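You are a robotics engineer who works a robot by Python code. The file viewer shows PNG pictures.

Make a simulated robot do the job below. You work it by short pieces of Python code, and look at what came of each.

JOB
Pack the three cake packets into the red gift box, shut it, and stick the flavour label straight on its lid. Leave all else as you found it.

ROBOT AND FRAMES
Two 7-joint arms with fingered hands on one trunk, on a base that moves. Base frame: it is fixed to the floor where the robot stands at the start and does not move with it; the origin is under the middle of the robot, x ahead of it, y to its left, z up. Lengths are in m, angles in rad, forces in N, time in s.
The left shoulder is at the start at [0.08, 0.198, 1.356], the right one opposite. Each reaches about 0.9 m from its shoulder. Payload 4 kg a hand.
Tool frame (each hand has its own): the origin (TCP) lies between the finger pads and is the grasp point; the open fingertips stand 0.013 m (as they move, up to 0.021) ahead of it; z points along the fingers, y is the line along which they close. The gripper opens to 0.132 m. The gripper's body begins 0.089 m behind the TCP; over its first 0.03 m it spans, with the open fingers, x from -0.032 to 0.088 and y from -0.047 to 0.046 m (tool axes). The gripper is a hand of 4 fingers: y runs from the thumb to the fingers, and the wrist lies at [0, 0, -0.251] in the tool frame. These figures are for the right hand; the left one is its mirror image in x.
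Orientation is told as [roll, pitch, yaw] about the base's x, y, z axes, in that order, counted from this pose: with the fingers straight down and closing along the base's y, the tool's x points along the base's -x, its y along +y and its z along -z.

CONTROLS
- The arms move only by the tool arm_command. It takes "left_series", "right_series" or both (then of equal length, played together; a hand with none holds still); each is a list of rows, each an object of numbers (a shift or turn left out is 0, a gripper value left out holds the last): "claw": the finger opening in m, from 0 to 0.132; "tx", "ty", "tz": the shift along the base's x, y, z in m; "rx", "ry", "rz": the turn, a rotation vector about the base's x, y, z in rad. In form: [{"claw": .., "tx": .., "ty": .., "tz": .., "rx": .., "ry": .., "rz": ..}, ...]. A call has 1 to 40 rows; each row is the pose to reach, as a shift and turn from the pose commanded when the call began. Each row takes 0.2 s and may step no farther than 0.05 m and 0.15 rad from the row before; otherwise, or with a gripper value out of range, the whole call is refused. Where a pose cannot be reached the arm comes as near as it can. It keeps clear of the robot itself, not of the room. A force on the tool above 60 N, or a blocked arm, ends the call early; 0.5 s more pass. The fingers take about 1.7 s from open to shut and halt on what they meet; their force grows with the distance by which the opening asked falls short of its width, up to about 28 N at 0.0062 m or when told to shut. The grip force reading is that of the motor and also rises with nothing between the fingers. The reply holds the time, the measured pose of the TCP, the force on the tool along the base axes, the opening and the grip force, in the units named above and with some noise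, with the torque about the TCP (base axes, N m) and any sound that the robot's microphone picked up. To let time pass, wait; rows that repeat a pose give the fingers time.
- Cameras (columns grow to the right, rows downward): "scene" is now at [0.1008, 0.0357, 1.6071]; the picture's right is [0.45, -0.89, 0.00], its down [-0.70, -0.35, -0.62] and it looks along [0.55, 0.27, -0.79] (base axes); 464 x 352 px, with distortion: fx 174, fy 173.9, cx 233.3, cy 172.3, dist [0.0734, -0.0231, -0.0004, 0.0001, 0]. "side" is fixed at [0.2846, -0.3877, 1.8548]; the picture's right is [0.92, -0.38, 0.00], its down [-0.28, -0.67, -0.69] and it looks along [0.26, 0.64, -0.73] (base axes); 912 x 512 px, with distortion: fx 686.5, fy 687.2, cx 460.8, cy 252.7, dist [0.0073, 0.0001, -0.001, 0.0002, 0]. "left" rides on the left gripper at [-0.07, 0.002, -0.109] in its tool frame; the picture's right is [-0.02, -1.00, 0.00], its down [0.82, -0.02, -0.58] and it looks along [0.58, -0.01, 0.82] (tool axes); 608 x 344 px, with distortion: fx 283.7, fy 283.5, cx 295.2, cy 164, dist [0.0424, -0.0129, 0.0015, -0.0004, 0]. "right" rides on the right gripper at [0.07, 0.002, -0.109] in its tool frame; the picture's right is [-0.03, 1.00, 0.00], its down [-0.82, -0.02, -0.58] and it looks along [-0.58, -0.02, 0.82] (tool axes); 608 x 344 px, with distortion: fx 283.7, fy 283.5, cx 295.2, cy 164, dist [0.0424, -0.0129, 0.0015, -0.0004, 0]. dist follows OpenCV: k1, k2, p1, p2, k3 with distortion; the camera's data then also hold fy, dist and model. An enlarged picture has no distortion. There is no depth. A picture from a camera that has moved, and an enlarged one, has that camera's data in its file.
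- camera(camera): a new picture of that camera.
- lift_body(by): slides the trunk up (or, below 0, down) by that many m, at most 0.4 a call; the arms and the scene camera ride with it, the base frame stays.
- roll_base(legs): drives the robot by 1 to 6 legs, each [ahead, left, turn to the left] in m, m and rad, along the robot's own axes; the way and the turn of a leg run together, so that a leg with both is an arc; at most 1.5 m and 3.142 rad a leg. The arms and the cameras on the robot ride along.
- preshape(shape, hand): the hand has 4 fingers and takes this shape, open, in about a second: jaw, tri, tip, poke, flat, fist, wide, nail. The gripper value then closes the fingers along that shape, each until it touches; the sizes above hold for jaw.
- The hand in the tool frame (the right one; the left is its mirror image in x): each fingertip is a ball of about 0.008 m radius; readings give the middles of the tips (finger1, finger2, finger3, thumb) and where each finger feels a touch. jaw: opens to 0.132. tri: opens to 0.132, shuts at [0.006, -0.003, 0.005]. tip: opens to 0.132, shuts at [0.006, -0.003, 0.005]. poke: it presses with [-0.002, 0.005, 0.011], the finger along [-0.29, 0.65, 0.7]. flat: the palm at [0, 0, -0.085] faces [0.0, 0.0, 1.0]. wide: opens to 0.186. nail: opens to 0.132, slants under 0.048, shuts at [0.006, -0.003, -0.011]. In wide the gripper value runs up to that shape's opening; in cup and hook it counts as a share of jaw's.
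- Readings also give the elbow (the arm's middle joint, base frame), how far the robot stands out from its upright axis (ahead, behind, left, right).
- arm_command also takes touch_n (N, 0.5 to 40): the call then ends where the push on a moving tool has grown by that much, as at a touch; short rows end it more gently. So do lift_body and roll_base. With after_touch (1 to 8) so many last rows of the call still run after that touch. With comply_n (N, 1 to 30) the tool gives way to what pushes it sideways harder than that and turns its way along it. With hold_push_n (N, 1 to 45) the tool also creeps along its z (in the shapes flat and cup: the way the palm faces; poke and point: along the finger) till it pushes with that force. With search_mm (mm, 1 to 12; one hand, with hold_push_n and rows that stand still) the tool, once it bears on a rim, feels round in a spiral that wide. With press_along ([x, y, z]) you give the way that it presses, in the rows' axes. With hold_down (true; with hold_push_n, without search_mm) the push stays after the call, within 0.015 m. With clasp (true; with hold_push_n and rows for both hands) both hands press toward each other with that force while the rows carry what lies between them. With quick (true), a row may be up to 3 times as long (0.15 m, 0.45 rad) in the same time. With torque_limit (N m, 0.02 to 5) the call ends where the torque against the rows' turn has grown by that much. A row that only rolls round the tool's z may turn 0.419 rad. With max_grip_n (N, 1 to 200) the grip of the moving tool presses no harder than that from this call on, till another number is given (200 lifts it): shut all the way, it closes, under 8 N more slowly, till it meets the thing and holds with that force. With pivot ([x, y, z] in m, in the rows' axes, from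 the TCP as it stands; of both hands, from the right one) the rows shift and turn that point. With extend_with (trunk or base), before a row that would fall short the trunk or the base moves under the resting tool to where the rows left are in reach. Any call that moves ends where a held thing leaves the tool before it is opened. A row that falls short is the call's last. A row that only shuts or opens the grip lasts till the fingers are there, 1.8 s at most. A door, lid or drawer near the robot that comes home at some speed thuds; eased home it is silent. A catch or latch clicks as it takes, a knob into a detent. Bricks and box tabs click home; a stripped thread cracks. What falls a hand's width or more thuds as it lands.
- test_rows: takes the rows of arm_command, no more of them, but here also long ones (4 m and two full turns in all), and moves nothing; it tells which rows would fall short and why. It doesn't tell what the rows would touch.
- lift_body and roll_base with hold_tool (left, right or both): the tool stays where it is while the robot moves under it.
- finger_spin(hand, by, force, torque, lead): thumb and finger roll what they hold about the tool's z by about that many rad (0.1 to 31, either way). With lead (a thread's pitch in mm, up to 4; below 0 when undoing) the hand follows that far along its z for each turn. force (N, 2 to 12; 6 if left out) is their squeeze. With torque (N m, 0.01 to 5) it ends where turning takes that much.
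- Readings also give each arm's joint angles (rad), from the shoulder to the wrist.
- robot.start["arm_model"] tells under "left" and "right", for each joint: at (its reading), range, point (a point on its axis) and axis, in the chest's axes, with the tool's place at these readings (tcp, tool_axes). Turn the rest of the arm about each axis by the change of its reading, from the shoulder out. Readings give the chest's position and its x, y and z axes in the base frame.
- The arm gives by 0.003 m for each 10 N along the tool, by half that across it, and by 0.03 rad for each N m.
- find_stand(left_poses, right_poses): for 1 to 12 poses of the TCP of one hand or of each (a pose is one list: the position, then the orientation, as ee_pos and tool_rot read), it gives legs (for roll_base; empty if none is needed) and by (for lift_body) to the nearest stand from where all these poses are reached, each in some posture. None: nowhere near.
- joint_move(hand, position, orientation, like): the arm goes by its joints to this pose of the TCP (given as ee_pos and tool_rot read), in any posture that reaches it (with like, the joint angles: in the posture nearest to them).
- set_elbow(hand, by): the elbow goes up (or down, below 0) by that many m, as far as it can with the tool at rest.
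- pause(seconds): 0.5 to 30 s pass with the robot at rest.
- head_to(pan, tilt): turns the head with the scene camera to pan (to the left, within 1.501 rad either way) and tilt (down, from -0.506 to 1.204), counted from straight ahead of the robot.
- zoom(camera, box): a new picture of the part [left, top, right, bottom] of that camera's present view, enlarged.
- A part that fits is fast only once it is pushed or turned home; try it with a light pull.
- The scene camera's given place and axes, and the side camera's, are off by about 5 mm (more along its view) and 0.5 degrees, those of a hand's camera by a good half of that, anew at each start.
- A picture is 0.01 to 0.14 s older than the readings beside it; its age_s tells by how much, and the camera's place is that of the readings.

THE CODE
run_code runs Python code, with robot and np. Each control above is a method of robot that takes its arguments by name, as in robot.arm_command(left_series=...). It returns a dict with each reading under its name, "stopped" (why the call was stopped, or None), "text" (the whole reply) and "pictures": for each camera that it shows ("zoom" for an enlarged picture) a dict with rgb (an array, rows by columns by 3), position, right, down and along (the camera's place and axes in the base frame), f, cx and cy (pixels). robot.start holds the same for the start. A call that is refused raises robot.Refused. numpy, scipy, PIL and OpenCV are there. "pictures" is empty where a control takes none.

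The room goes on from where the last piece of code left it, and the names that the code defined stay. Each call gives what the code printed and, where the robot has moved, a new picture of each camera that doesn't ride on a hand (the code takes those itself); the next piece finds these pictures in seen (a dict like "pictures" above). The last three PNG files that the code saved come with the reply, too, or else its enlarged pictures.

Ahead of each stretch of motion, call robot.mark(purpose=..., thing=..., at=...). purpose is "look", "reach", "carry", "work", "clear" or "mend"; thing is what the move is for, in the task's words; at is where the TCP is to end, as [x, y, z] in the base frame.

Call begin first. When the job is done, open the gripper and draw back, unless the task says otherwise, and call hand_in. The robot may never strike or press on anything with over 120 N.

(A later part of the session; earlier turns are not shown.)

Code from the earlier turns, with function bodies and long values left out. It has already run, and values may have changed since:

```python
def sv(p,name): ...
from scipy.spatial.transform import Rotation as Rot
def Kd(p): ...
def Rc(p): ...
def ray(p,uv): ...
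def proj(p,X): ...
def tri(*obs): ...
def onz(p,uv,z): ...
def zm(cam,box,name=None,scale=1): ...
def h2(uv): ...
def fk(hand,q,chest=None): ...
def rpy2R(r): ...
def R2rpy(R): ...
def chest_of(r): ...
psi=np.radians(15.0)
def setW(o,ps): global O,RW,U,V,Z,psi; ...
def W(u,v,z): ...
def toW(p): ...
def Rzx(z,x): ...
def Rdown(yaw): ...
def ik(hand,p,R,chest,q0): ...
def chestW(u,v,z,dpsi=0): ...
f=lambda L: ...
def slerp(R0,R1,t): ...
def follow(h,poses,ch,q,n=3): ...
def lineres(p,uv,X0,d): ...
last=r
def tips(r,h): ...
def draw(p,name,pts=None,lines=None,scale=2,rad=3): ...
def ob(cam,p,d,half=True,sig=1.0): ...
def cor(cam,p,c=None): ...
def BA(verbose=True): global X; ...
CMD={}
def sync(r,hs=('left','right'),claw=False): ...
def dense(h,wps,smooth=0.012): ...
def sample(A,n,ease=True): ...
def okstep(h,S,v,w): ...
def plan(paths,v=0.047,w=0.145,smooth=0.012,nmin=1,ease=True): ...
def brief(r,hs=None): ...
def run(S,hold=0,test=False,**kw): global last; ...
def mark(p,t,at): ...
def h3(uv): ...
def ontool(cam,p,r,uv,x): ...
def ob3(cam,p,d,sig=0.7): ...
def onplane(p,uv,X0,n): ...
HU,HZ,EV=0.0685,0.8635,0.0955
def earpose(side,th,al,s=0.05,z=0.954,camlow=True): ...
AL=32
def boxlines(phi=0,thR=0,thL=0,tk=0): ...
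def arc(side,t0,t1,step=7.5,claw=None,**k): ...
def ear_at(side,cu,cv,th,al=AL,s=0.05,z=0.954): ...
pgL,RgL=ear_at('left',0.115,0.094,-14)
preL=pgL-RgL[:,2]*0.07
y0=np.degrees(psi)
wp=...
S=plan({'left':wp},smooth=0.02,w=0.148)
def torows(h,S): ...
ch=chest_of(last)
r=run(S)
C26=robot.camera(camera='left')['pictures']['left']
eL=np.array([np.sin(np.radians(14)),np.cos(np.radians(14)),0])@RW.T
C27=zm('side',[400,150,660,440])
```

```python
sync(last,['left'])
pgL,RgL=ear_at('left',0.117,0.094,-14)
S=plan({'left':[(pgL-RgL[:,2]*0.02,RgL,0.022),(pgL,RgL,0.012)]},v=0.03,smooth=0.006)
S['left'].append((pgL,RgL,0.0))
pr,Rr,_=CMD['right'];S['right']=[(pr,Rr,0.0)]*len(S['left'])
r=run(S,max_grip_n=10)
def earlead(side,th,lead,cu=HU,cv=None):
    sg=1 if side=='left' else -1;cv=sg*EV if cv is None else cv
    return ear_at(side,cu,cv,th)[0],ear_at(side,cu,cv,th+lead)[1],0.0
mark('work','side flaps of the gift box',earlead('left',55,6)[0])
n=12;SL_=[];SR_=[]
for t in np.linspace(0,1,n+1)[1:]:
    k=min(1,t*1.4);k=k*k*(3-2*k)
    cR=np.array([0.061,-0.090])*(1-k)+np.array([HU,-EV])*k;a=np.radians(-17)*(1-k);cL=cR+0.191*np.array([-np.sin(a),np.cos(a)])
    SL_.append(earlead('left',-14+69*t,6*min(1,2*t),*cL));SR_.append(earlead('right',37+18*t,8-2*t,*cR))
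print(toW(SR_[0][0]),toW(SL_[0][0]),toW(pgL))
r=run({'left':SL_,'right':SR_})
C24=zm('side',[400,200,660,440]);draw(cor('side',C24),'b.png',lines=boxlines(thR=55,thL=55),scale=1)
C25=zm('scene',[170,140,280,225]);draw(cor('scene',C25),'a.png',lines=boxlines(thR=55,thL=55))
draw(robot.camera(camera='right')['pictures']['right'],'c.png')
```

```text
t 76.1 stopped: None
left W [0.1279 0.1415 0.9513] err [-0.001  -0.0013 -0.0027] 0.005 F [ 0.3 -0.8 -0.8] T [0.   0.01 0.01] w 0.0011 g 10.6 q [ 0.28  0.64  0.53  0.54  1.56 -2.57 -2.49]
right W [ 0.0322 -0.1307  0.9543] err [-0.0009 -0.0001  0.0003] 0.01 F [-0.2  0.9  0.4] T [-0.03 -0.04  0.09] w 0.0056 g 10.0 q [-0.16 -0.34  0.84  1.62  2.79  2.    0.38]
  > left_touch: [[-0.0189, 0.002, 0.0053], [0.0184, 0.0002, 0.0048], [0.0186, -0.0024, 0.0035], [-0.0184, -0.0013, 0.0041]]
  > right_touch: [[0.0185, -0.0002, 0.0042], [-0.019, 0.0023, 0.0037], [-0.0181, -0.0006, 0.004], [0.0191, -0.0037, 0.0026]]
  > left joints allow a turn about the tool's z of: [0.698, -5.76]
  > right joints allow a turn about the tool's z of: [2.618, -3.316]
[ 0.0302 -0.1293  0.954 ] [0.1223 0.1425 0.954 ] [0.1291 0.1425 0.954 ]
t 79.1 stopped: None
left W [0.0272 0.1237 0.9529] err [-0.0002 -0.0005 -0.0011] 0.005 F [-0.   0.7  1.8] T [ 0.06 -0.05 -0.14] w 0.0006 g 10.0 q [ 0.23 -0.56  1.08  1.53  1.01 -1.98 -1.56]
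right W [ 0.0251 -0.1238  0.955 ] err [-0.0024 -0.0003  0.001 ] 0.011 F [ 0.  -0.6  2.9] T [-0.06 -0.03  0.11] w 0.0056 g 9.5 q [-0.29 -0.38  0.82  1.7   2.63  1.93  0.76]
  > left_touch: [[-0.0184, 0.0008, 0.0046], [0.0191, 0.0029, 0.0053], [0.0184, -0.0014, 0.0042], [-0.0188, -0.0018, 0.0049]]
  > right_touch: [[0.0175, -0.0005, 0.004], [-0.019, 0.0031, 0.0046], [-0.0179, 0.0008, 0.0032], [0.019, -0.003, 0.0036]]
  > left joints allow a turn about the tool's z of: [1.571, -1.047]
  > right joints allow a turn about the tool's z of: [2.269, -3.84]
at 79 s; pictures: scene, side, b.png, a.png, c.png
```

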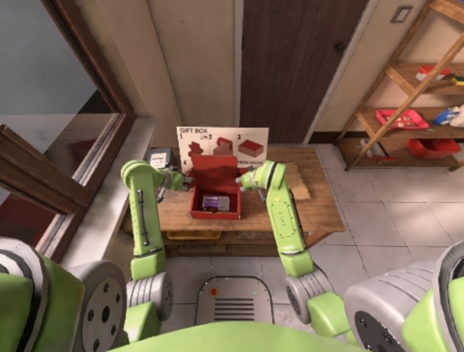

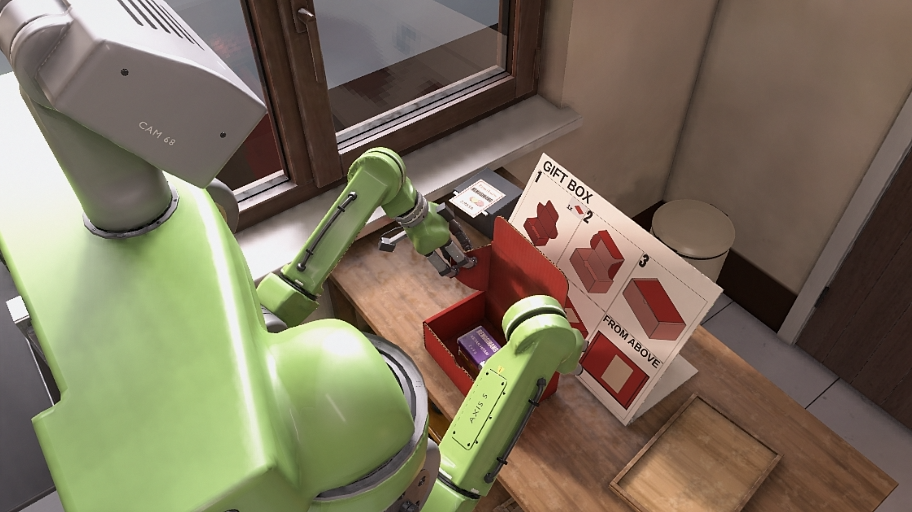

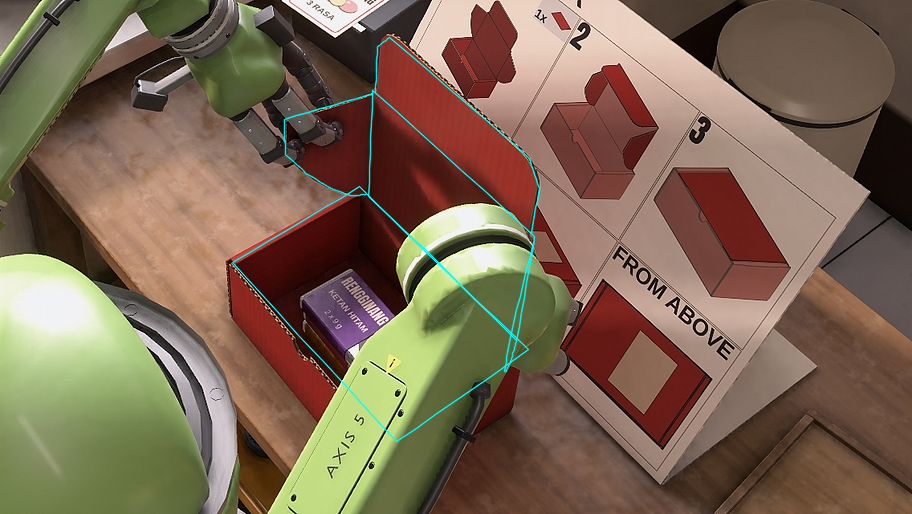

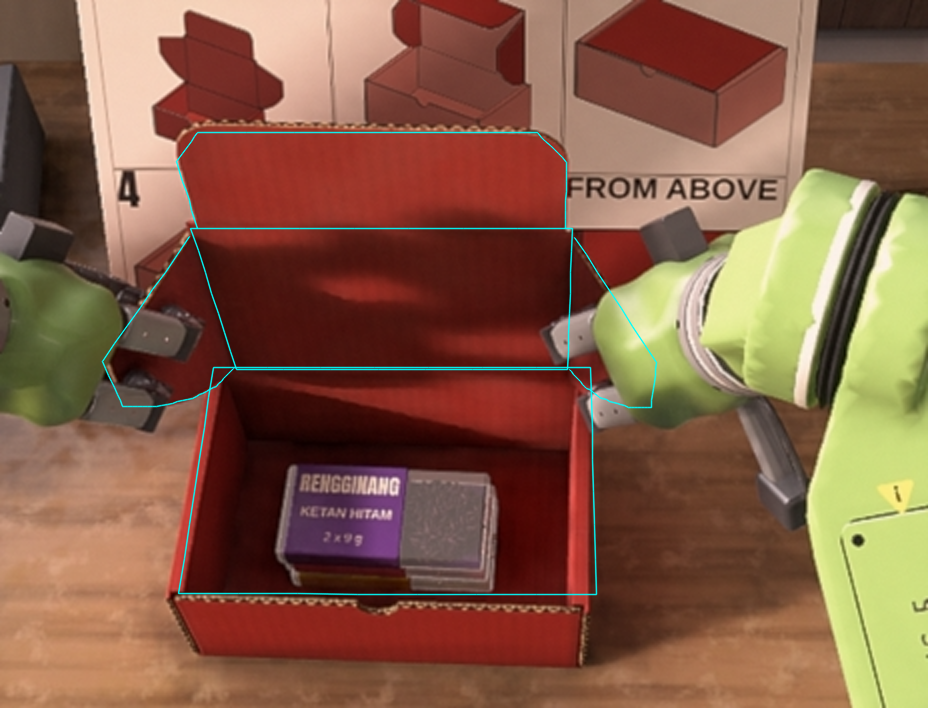

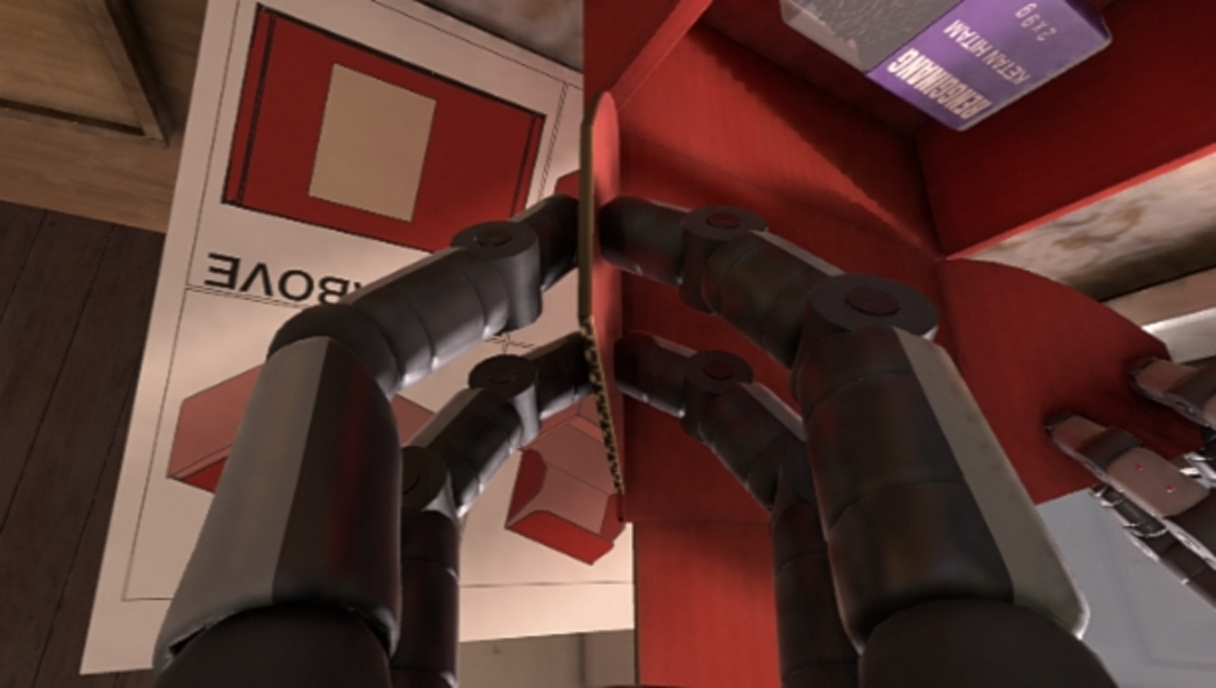

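```python
mark('work','side flap of the gift box',earlead('right',122,6)[0])
S={'right':[earlead('right',t,6) for t in np.linspace(55,122,10)[1:]]}
run(S,test=True)
r=run(S,hold=0);brief(r,['left'])
C24=zm('side',[400,200,660,440]);draw(cor('side',C24),'b.png',lines=boxlines(thR=122,thL=55),scale=1)
draw(robot.camera(camera='left')['pictures']['left'],'a.png')
C28=robot.camera(camera='right')['pictures']['right'];draw(cor('right',C28),'c.png',lines=boxlines(thR=122,thL=55)[1:3])
```

```text
9 rows; every row is in reach
right fingertips at the last pose, as now bent (base frame): [[0.64, 0.204, 0.943], [0.669, 0.195, 0.962], [0.663, 0.182, 0.962], [0.634, 0.192, 0.942]]
t 81.3 stopped: None
right W [ 0.0257 -0.0681  0.9565] err [-0.0006  0.0008  0.0025] 0.009 F [-0.1 -0.8  0.2] T [-0.04 -0.02  0.06] w 0.0051 g 10.5 q [-0.75 -0.    0.78  1.26  1.64  2.41  1.84]
  > left_touch: [[-0.0179, 0.0015, 0.0042], [0.0191, 0.0025, 0.0045], [0.0182, -0.0011, 0.0046], [-0.0182, -0.002, 0.0047]]
  > right_touch: [[0.0181, 0.0002, 0.0045], [-0.0191, 0.0013, 0.0025], [-0.0179, -0.0023, 0.0045], [0.019, -0.0027, 0.0042]]
  > right joints allow a turn about the tool's z of: [1.222, -5.236]
t 81.3 stopped: None
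left W [0.0256 0.1255 0.9524] err [-0.0022  0.0008 -0.0016] 0.005 F [0.  0.9 0.8] T [ 0.07  0.   -0.05] w 0.0007 g 10.3 q [ 0.23 -0.56  1.08  1.53  1.01 -1.98 -1.56]
  > left_touch: [[-0.0179, 0.0015, 0.0042], [0.0191, 0.0025, 0.0045], [0.0182, -0.0011, 0.0046], [-0.0182, -0.002, 0.0047]]
  > right_touch: [[0.0181, 0.0002, 0.0045], [-0.0191, 0.0013, 0.0025], [-0.0179, -0.0023, 0.0045], [0.019, -0.0027, 0.0042]]
  > right joints allow a turn about the tool's z of: [1.222, -5.236]
at 81 s; pictures: scene, side, b.png, a.png, c.png
```

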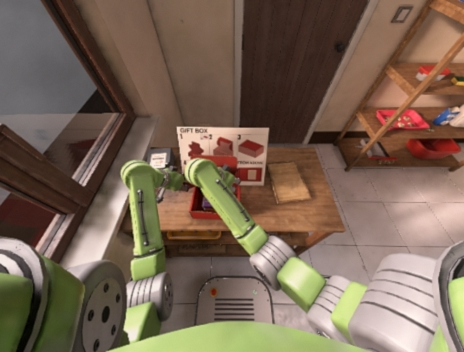

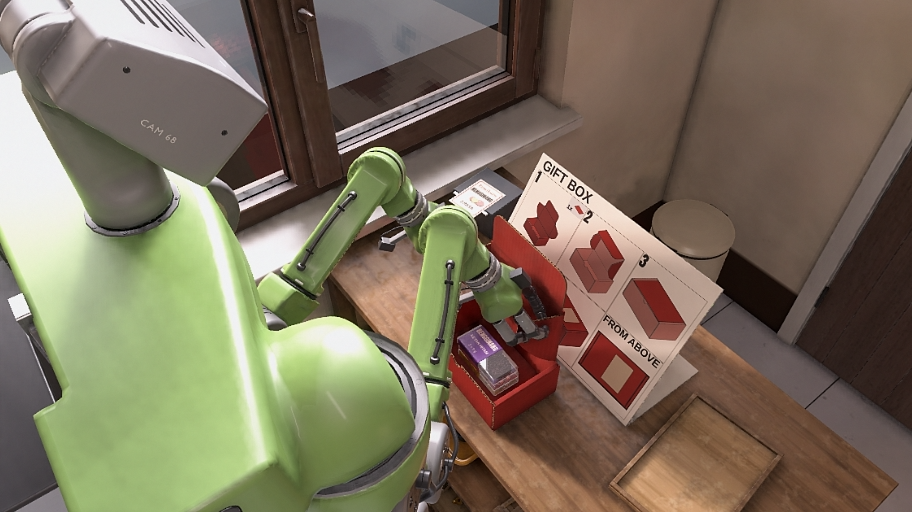

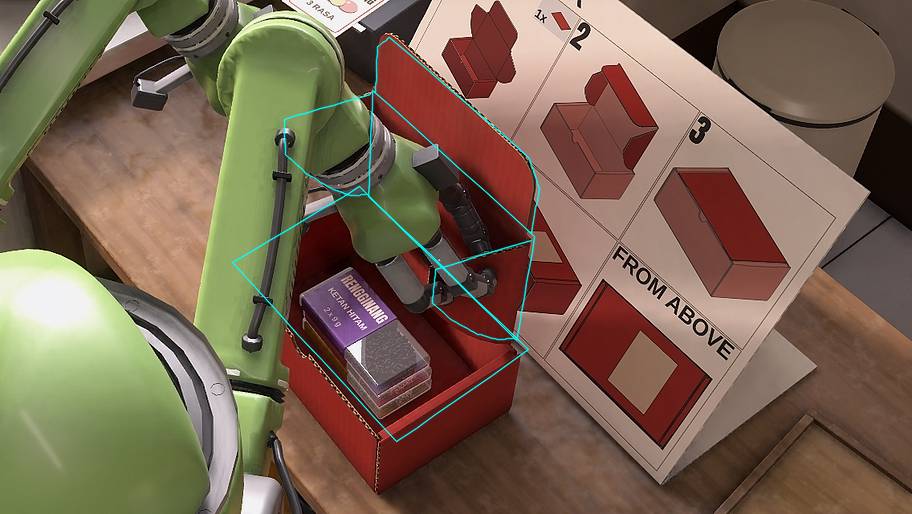

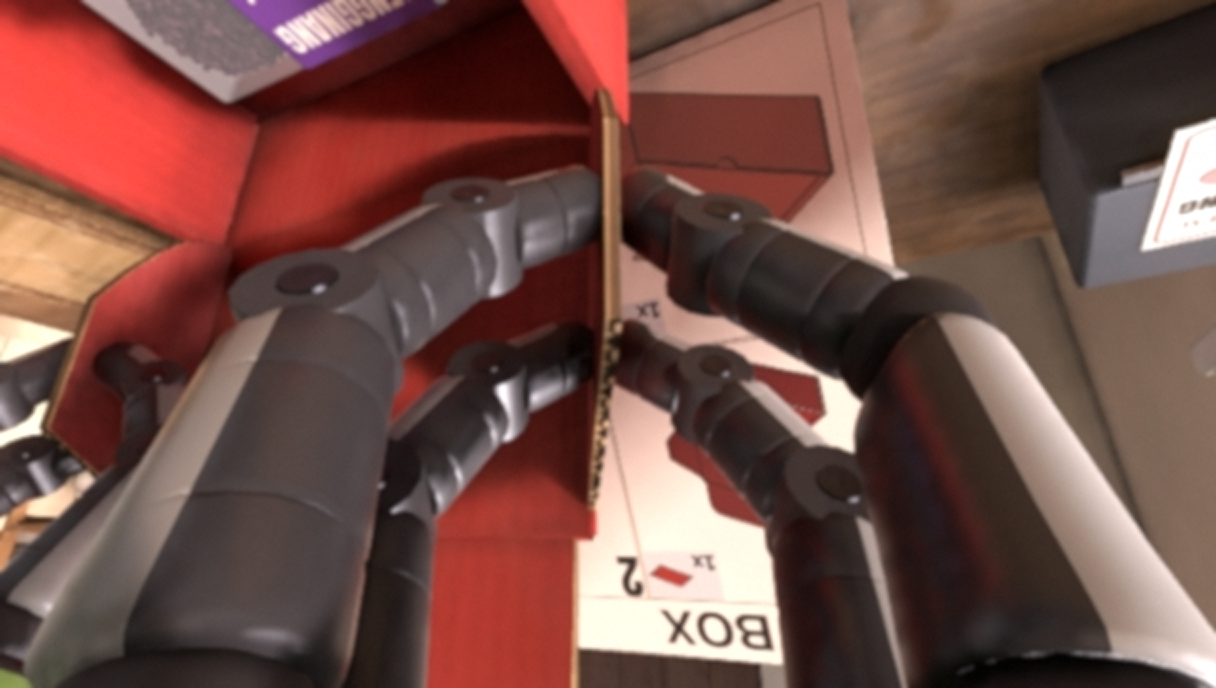

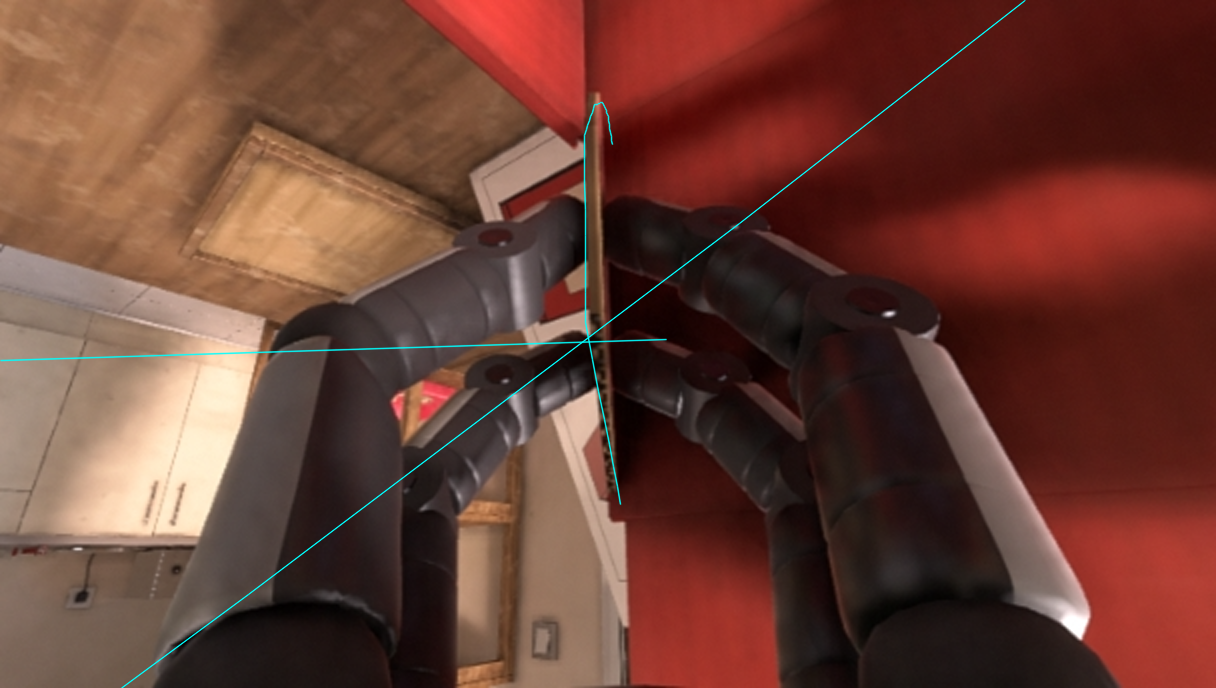

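```python
mark('clear','side flap of the gift box',earpose('right',96,AL)[0])
S={'right':[earlead('right',t,l)[:2]+(c,) for t,l,c in [(116,4,0.004),(109,2,0.014),(102,1,0.026),(96,0,0.036)]]}
r=run(S)
C24=zm('side',[400,200,660,440]);draw(cor('side',C24),'b.png',lines=boxlines(thR=100,thL=55),scale=1)
C28=robot.camera(camera='right')['pictures']['right'];draw(cor('right',C28),'c.png',lines=boxlines(thR=100,thL=55)[1:2])
```

```text
Traceback (most recent call last):
  File "code46", line 4, in <module>
    r=run(S)
  File "code16", line 61, in run
    r=robot.arm_command(**{h+'_series':torows(h,s[i:i+40]) for h,s in S.items()},**kw);last=r
Refused: row 2 steps farther than a row can; nothing moved
at 81 s; pictures: scene, side
```

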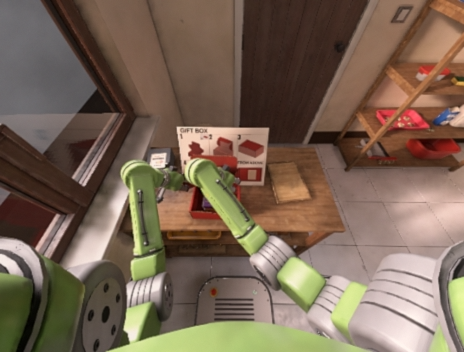

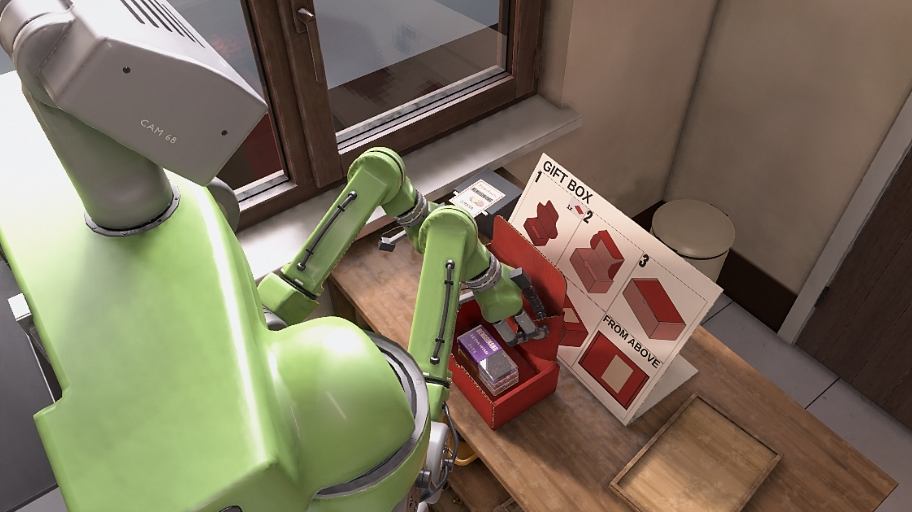

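```python
S={'right':[earlead('right',t,l)[:2]+(c,) for t,l,c in [(116,4,0.004),(110,2,0.014),(103,1,0.026),(96,0,0.036)]]}
r=run(S)
C24=zm('side',[400,200,660,440]);draw(cor('side',C24),'b.png',lines=boxlines(thR=100,thL=55),scale=1)
C28=robot.camera(camera='right')['pictures']['right'];draw(cor('right',C28),'c.png',lines=boxlines(thR=100,thL=55)[1:2])
```

```text
t 82.6 stopped: None
right W [ 0.0184 -0.0892  0.9546] err [-0.0006  0.0009  0.0006] 0.008 F [-0.2 -0.3 -0.2] T [-0.02  0.03 -0.01] w 0.0305 g 0.1 q [-0.63 -0.27  0.78  1.62  2.07  2.07  1.48]
  > left_touch: [[-0.0181, 0.002, 0.0052], [0.0188, 0.0012, 0.005], [0.0183, -0.0008, 0.0056], [-0.0187, -0.0013, 0.0043]]
  > right joints allow a turn about the tool's z of: [1.571, -4.712]
at 83 s; pictures: scene, side, b.png, c.png
```

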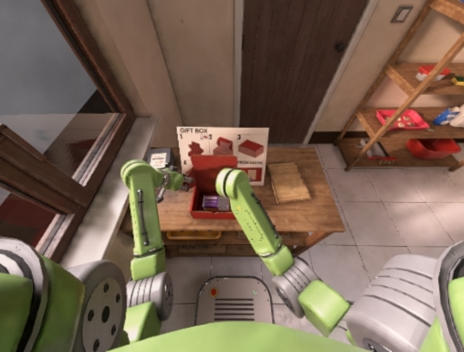

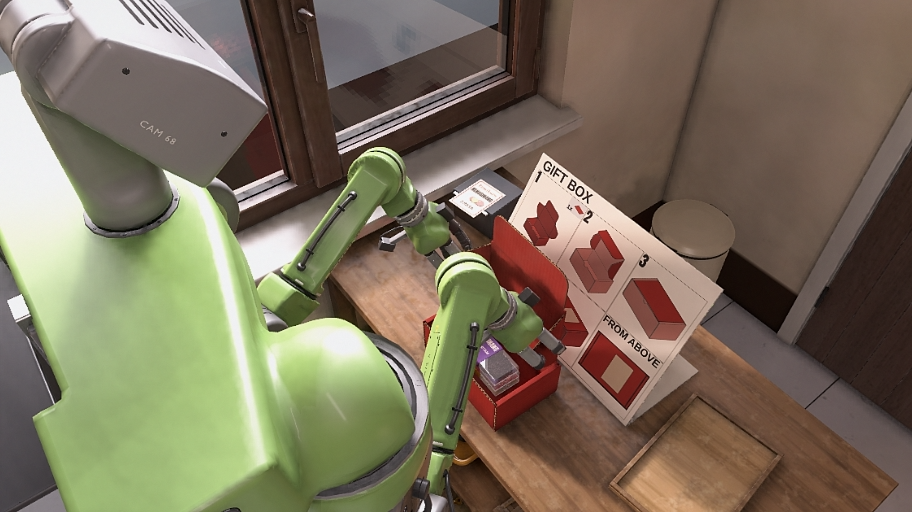

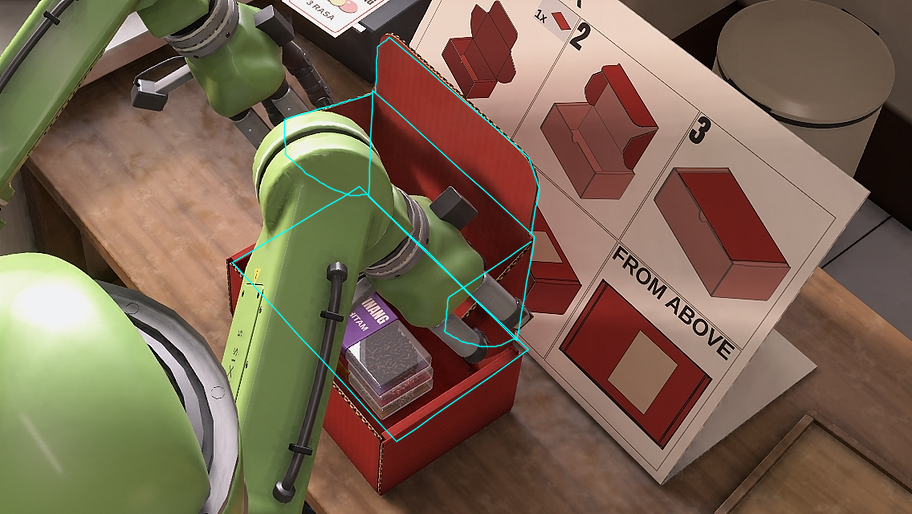

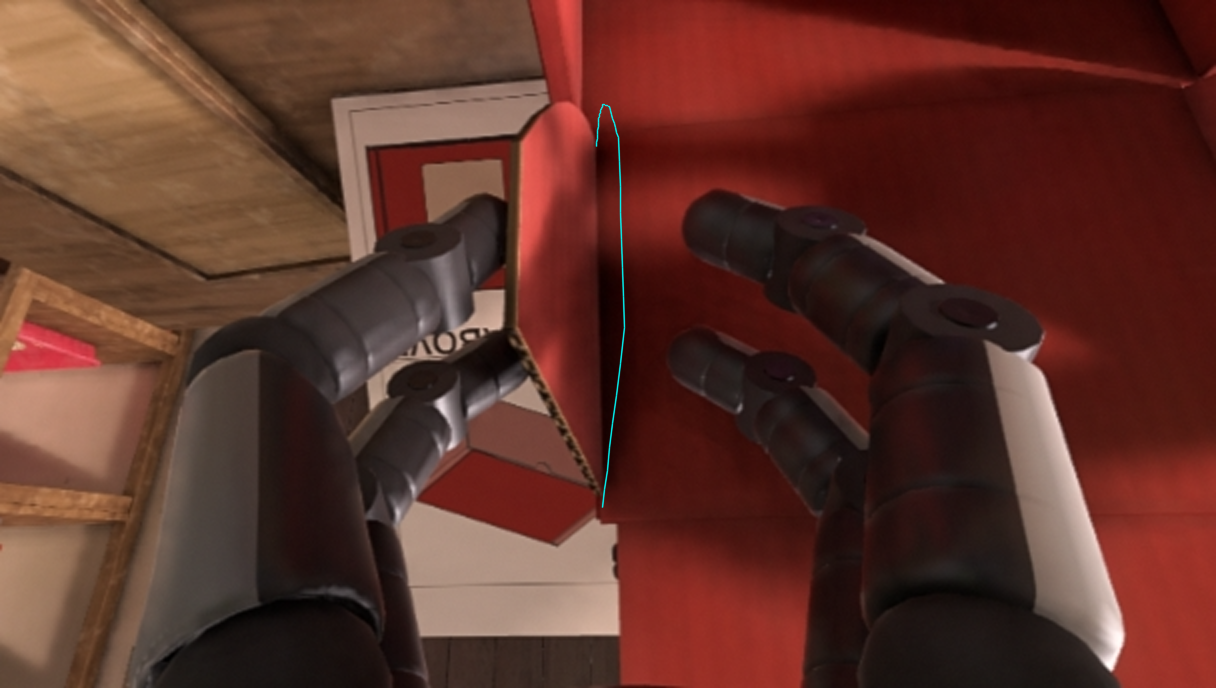

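```python
def sq(side,m,nf,al=46,z=0.945,nb=-0.012,cu=None,cv=None,dyaw=0):
    # upper front tip at (m,nf), back tips at nb; returns TCP pose and opening
    sg=1 if side=='left' else -1;cu=HU if cu is None else cu;cv=sg*EV if cv is None else cv
    Q=Rot.from_euler('z',np.radians(dyaw)).as_matrix();M=Q@(-sg*V);N=Q@(-U);a=np.radians(al)
    R=Q@earpose(side,0,al)[1]
    p=W(cu,cv,z)+M*(m-0.018*np.cos(a)-0.005*np.sin(a))+N*(nf+nb)/2
    return p,R,nf-nb-0.016
sync(last,['right'])
wp=[earpose('right',94,34,s=0.078,z=0.999)+(0.04,),earpose('right',50,38,s=0.08,z=1.0)+(0.048,),(sq('right',-0.05,0.052,z=0.975,nb=-0.016)),sq('right',-0.032,0.052,nb=-0.016)]
S=plan({'right':wp},smooth=0.012)
S2={'right':S['right']+[sq('right',m,n) for m,n in [(-0.01,0.05),(0.015,0.048),(0.04,0.034)]]}
run(S2,test=True)
```

```text
18 rows; right hand would fall short: row 10, 11, 12, 13, 14, 15, 16, 17, 18 (row 10: joint 3, 5 at its end (1 is at the shoulder); short by 0.007 m and 0.105 rad; another posture of the arm reaches the last pose; with extend_with the robot looks for a place from which the rows are in reach)
right fingertips at the last pose, as now bent (base frame): [[0.659, 0.184, 0.929], [0.655, 0.209, 0.955], [0.704, 0.221, 0.955], [0.709, 0.196, 0.928]]
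at 83 s; pictures: scene, side
```

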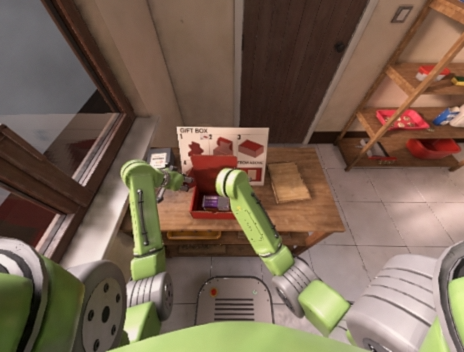

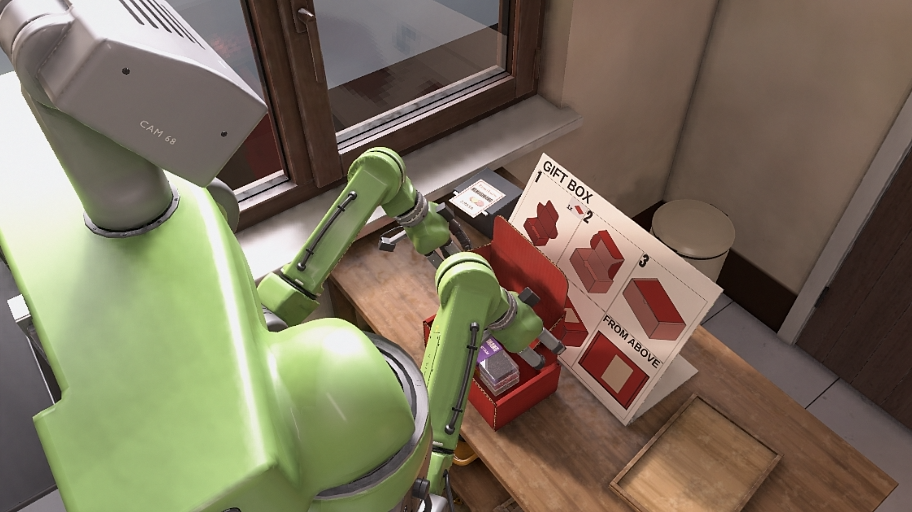

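```python
ch=chest_of(last);print(toW(ch[0]))
q0=np.array([0.02,0.13,0.72,1.14,2.8,2.5,-0.75])
for dz in (0,-0.06,-0.12):
    c2=(ch[0]+Z*dz,ch[1])
    for al in (38,42,46):
        out=[]
        for m,n in [(-0.032,0.052),(0.04,0.034)]:
            p,R,c=sq('right',m,n,al);q,e=ik('right',p,R,c2,q0);out.append((q.round(2),round(e,2)))
        print(dz,al,*out)
```

```text
[-0.4763 -0.082   1.3278]
0 38 (array([ 0.04,  0.23,  0.33,  1.47,  2.84,  2.55, -0.76]), np.float64(0.0)) (array([-0.13,  0.54, -0.21,  1.75,  2.84,  2.48, -0.56]), np.float64(1.33))
0 42 (array([ 0.07,  0.5 , -0.21,  1.77,  2.84,  2.63, -0.8 ]), np.float64(0.92)) (array([-0.11,  0.55, -0.21,  1.75,  2.84,  2.53, -0.6 ]), np.float64(3.03))
0 46 (array([ 0.09,  0.51, -0.21,  1.75,  2.84,  2.69, -0.86]), np.float64(2.35)) (array([-0.08,  0.55, -0.21,  1.75,  2.84,  2.59, -0.65]), np.float64(4.69))
-0.06 38 (array([ 0.04,  0.06,  0.84,  1.19,  2.77,  2.65, -0.8 ]), np.float64(0.0)) (array([-0.12,  0.25,  0.51,  1.39,  2.84,  2.54, -0.56]), np.float64(0.0))
-0.06 42 (array([ 0.07,  0.13,  0.66,  1.32,  2.84,  2.67, -0.79]), np.float64(0.0)) (array([-0.09,  0.59, -0.21,  1.82,  2.84,  2.63, -0.59]), np.float64(0.74))
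-0.06 46 (array([ 0.1 ,  0.54, -0.2 ,  1.83,  2.84,  2.79, -0.82]), np.float64(0.11)) (array([-0.07,  0.6 , -0.21,  1.82,  2.84,  2.68, -0.63]), np.float64(2.43))
-0.12 38 (array([ 0.04,  0.04,  1.1 ,  1.03,  2.64,  2.83, -0.9 ]), np.float64(0.0)) (array([-0.12,  0.18,  0.85,  1.18,  2.76,  2.67, -0.61]), np.float64(0.0))
-0.12 42 (array([ 0.07,  0.07,  0.99,  1.11,  2.74,  2.81, -0.86]), np.float64(0.0)) (array([-0.09,  0.25,  0.66,  1.34,  2.84,  2.67, -0.58]), np.float64(0.0))
-0.12 46 (array([ 0.1 ,  0.11,  0.85,  1.21,  2.84,  2.79, -0.82]), np.float64(0.0)) (array([-0.06,  0.66, -0.21,  1.87,  2.84,  2.78, -0.6 ]), np.float64(0.39))
at 83 s; pictures: none, as the robot has not moved
```

```python
def sq(side,m,nf,al=42,z=0.955,nb=-0.012,cu=None,cv=None,dyaw=0,rho=17):
    # upper front tip's middle at (m,nf,z), back tips at nb; returns TCP pose and opening
    sg=1 if side=='left' else -1;cu=HU if cu is None else cu;cv=sg*EV if cv is None else cv
    Q=Rot.from_euler('z',np.radians(dyaw)).as_matrix();M=Q@(-sg*V);N=Q@(-U);a=np.radians(al);ro=np.radians(rho)
    d=np.sin(a)*M-np.cos(a)*Z;xu=np.cos(a)*M+np.sin(a)*Z
    zt=np.cos(ro)*d-np.sin(ro)*N;f=np.cos(ro)*N+np.sin(ro)*d
    R=Rzx(zt,-xu if side=='right' else xu);sp=(nf-nb)/np.cos(ro)
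    p=W(cu,cv,z)+M*m+N*nf-0.018*xu-0.005*zt-f*sp/2
    return p,R,sp-0.016
wp=[earpose('right',94,34,s=0.078,z=0.999)+(0.04,),earpose('right',55,36,s=0.082,z=1.0)+(0.048,),(sq('right',-0.045,0.052,z=0.985,nb=-0.016)),sq('right',-0.032,0.052,nb=-0.016)]
S=plan({'right':wp},smooth=0.012)
S2={'right':S['right']+[sq('right',m,n) for m,n in [(-0.01,0.05),(0.015,0.048),(0.04,0.034)]]}
run(S2,test=True)
for m,n in [(-0.032,0.052),(0.04,0.034)]:
    p,R,c=sq('right',m,n);print(toW(p),c,ik('right',p,R,ch,q0))
```

```text
17 rows; right hand would fall short: row 10, 11, 12, 13, 14, 15, 16, 17 (row 10: joint 3, 5 at its end (1 is at the shoulder); short by 0.005 m and 0.052 rad; another posture of the arm reaches the last pose; with extend_with the robot looks for a place from which the rows are in reach)
right fingertips at the last pose, as now bent (base frame): [[0.66, 0.183, 0.931], [0.656, 0.209, 0.955], [0.705, 0.211, 0.966], [0.711, 0.185, 0.942]]
[ 0.047  -0.1506  0.9538] 0.05092427241517748 (array([ 0.0375,  0.3523, -0.2106,  2.1011,  2.8423,  2.4428, -0.5491]), np.float64(4.288403880066666))
[ 0.056  -0.0768  0.9517] 0.03210182079840881 (array([-0.1836,  0.3736, -0.2106,  2.0771,  2.8423,  2.244 , -0.2709]), np.float64(4.832495941424359))
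at 83 s; pictures: scene, side
```

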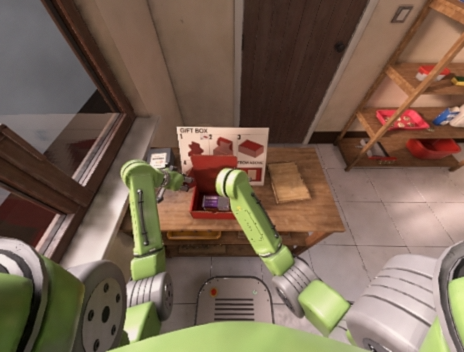

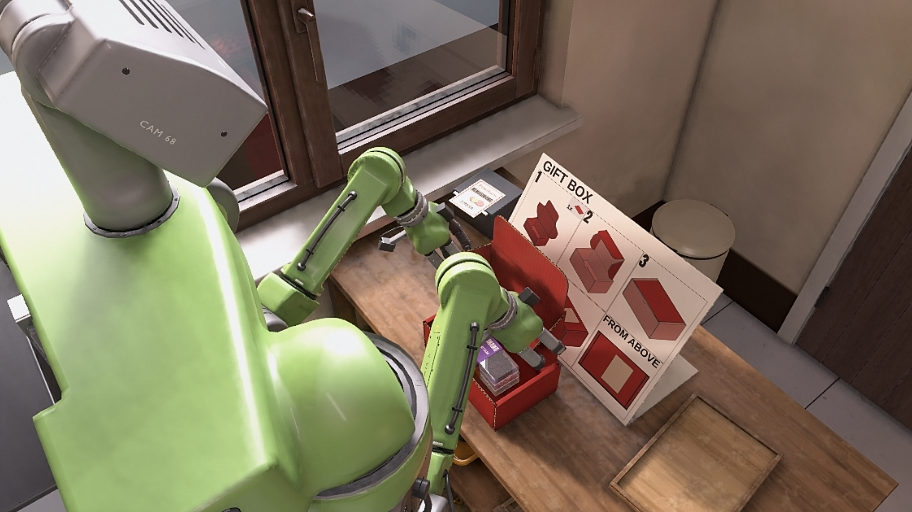

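```python
import functools
sq0=sq
for al,rho in [(36,0),(36,-4),(34,0)]:
    sq=functools.partial(sq0,al=al,rho=rho)
    wp=[earpose('right',94,32,s=0.076,z=0.999)+(0.04,),earpose('right',55,32,s=0.08,z=1.0)+(0.046,),(sq('right',-0.042,0.048,z=0.985,nb=-0.016)),sq('right',-0.032,0.048,nb=-0.016)]
    S=plan({'right':wp},smooth=0.012)
    S2={'right':S['right']+[sq('right',m,n) for m,n in [(-0.01,0.045),(0.012,0.042),(0.033,0.028)]]}
    print(al,rho);run(S2,test=True)
```

```text
36 0
18 rows; every row is in reach
right fingertips at the last pose, as now bent (base frame): [[0.665, 0.174, 0.934], [0.659, 0.203, 0.955], [0.709, 0.215, 0.955], [0.715, 0.186, 0.934]]
36 -4
18 rows; every row is in reach
right fingertips at the last pose, as now bent (base frame): [[0.665, 0.174, 0.935], [0.659, 0.202, 0.955], [0.708, 0.217, 0.953], [0.715, 0.188, 0.931]]
34 0
18 rows; every row is in reach
right fingertips at the last pose, as now bent (base frame): [[0.665, 0.173, 0.935], [0.659, 0.203, 0.955], [0.709, 0.215, 0.955], [0.715, 0.185, 0.935]]
at 83 s; pictures: scene, side
```

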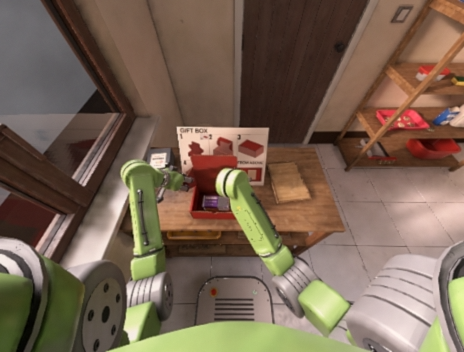

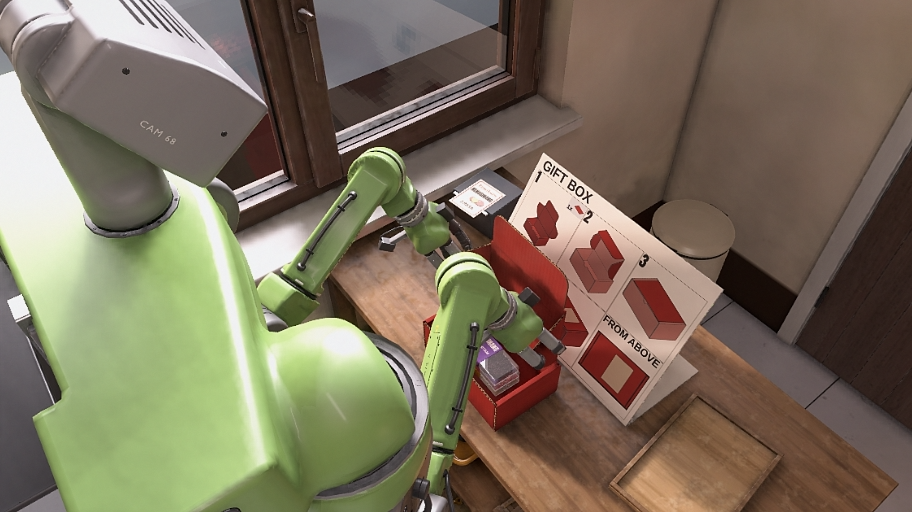

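```python
sq=functools.partial(sq0,al=36,rho=0)
wp=[earpose('right',94,32,s=0.076,z=0.999)+(0.04,),earpose('right',55,32,s=0.08,z=1.0)+(0.046,),(sq('right',-0.048,0.048,z=0.985,nb=-0.016)),sq('right',-0.04,0.048,nb=-0.016)]
mark('reach','side flap of the gift box',wp[-1][0])
r=run(plan({'right':wp},smooth=0.012))
C24=zm('side',[400,200,660,440]);draw(cor('side',C24),'b.png',lines=boxlines(thR=80,thL=55),scale=1)
C28=robot.camera(camera='right')['pictures']['right'];draw(cor('right',C28),'c.png',lines=boxlines(thR=80,thL=55)[0:2])
C25=zm('scene',[170,140,280,225]);draw(cor('scene',C25),'a.png',lines=boxlines(thR=80,thL=55))
```

```text
t 86.2 stopped: None
right W [ 0.0511 -0.1526  0.948 ] err [-0.0014  0.     -0.0005] 0.01 F [0.2 0.  0.2] T [ 0.01 -0.   -0.01] w 0.0466 g 0.1 q [ 0.04  0.01  0.81  1.13  2.86  2.45 -0.74]
  > left_touch: [[-0.0186, 0.0016, 0.0048], [0.0185, 0.0023, 0.0051], [0.0179, -0.0003, 0.0049], [-0.0178, -0.0003, 0.0048]]
  > right joints allow a turn about the tool's z of: [3.84, -2.094]
at 86 s; pictures: scene, side, b.png, c.png, a.png
```

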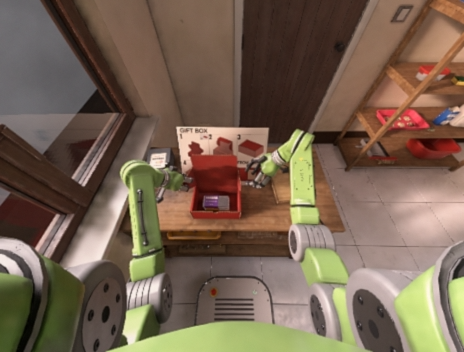

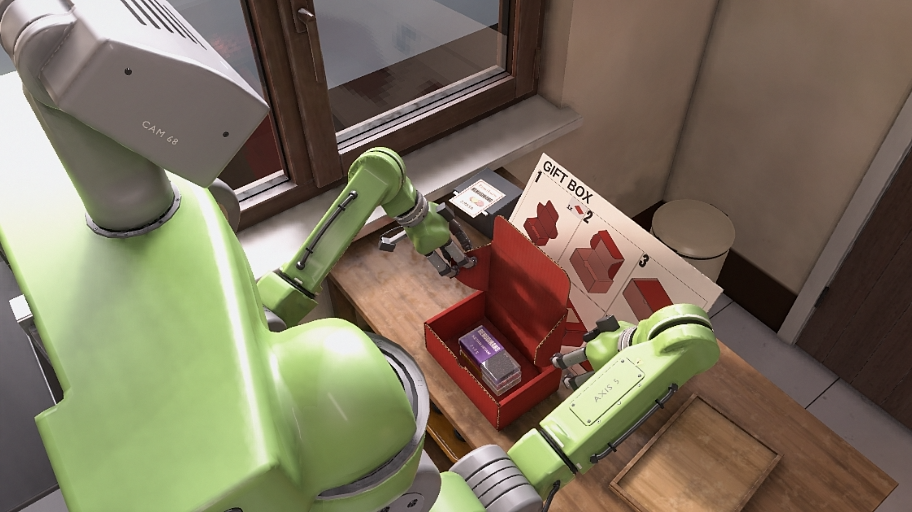

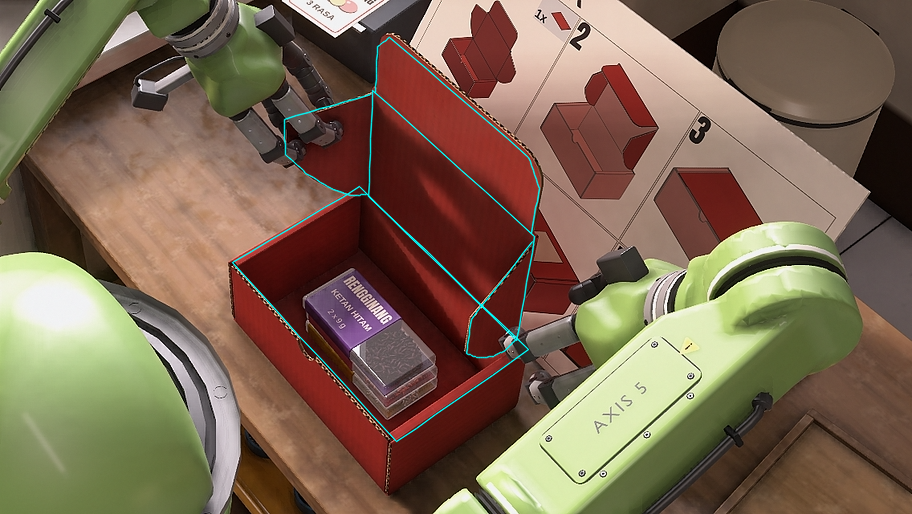

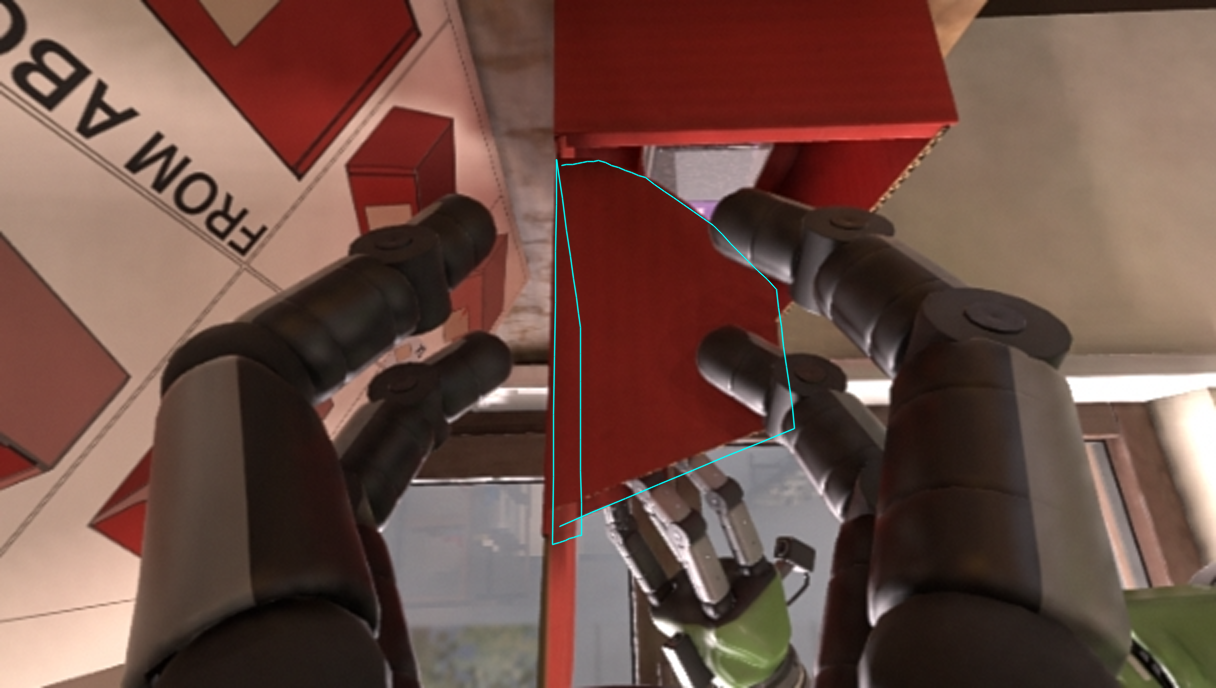

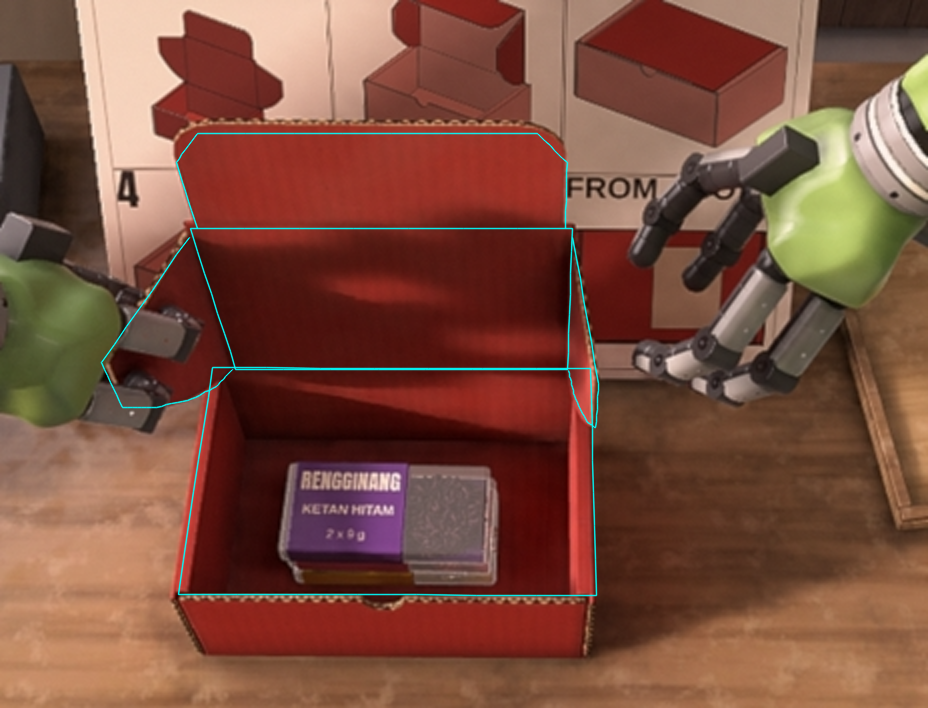

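```python
cuR=0.070
path=[(-0.024,0.047,-0.016),(-0.01,0.046,-0.015),(0.004,0.045,-0.014),(0.016,0.042,-0.012),(0.026,0.037,-0.0115),(0.033,0.030,-0.011)]
S={'right':[sq('right',m,n,nb=nb,cu=cuR) for m,n,nb in path]}
mark('work','side flap of the gift box',S['right'][-1][0])
r=run(S);brief(r,['left']);print(r['right_fingertips'])
C24=zm('side',[400,200,660,440]);draw(cor('side',C24),'b.png',lines=boxlines(thR=150,thL=55),scale=2)
C25=zm('scene',[170,140,280,225]);draw(cor('scene',C25),'a.png',lines=boxlines(thR=150,thL=55))
draw(robot.camera(camera='right')['pictures']['right'],'c.png')
```

```text
t 87.8 stopped: None
right W [ 0.0595 -0.0819  0.9496] err [-0.0005 -0.0021  0.0011] 0.012 F [-0.9 -5.8 -1. ] T [-0.05  0.03  0.13] w 0.0255 g 0.1 q [-0.12  0.15  0.64  1.28  2.86  2.44 -0.55]
  > left_touch: [[-0.0194, 0.0024, 0.0055], [0.018, -0.0015, 0.0031], [0.0186, -0.0038, 0.0056], [-0.0178, -0.0004, 0.0051]]
  > right_touch: [-, [-0.0231, 0.0167, 0.0109], [-0.0195, -0.0122, 0.0028], -]
  > right joints allow a turn about the tool's z of: [3.491, -2.443]
t 87.8 stopped: None
left W [0.0262 0.126  0.9544] err [-0.0017  0.0014  0.0004] 0.007 F [ 0.9  6.2 -0.1] T [-0.05  0.02  0.19] w 0.0012 g 10.3 q [ 0.24 -0.71  1.39  1.35  1.   -1.95 -1.58]
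  > left_touch: [[-0.0194, 0.0024, 0.0055], [0.018, -0.0015, 0.0031], [0.0186, -0.0038, 0.0056], [-0.0178, -0.0004, 0.0051]]
  > right_touch: [-, [-0.0231, 0.0167, 0.0109], [-0.0195, -0.0122, 0.0028], -]
  > right joints allow a turn about the tool's z of: [3.491, -2.443]
[[0.0173, 0.0084, -0.0003], [-0.0182, 0.0181, 0.0025], [-0.018, -0.018, 0.0035], [0.0189, -0.0119, 0.0007]]
at 88 s; pictures: scene, side, b.png, a.png, c.png
```

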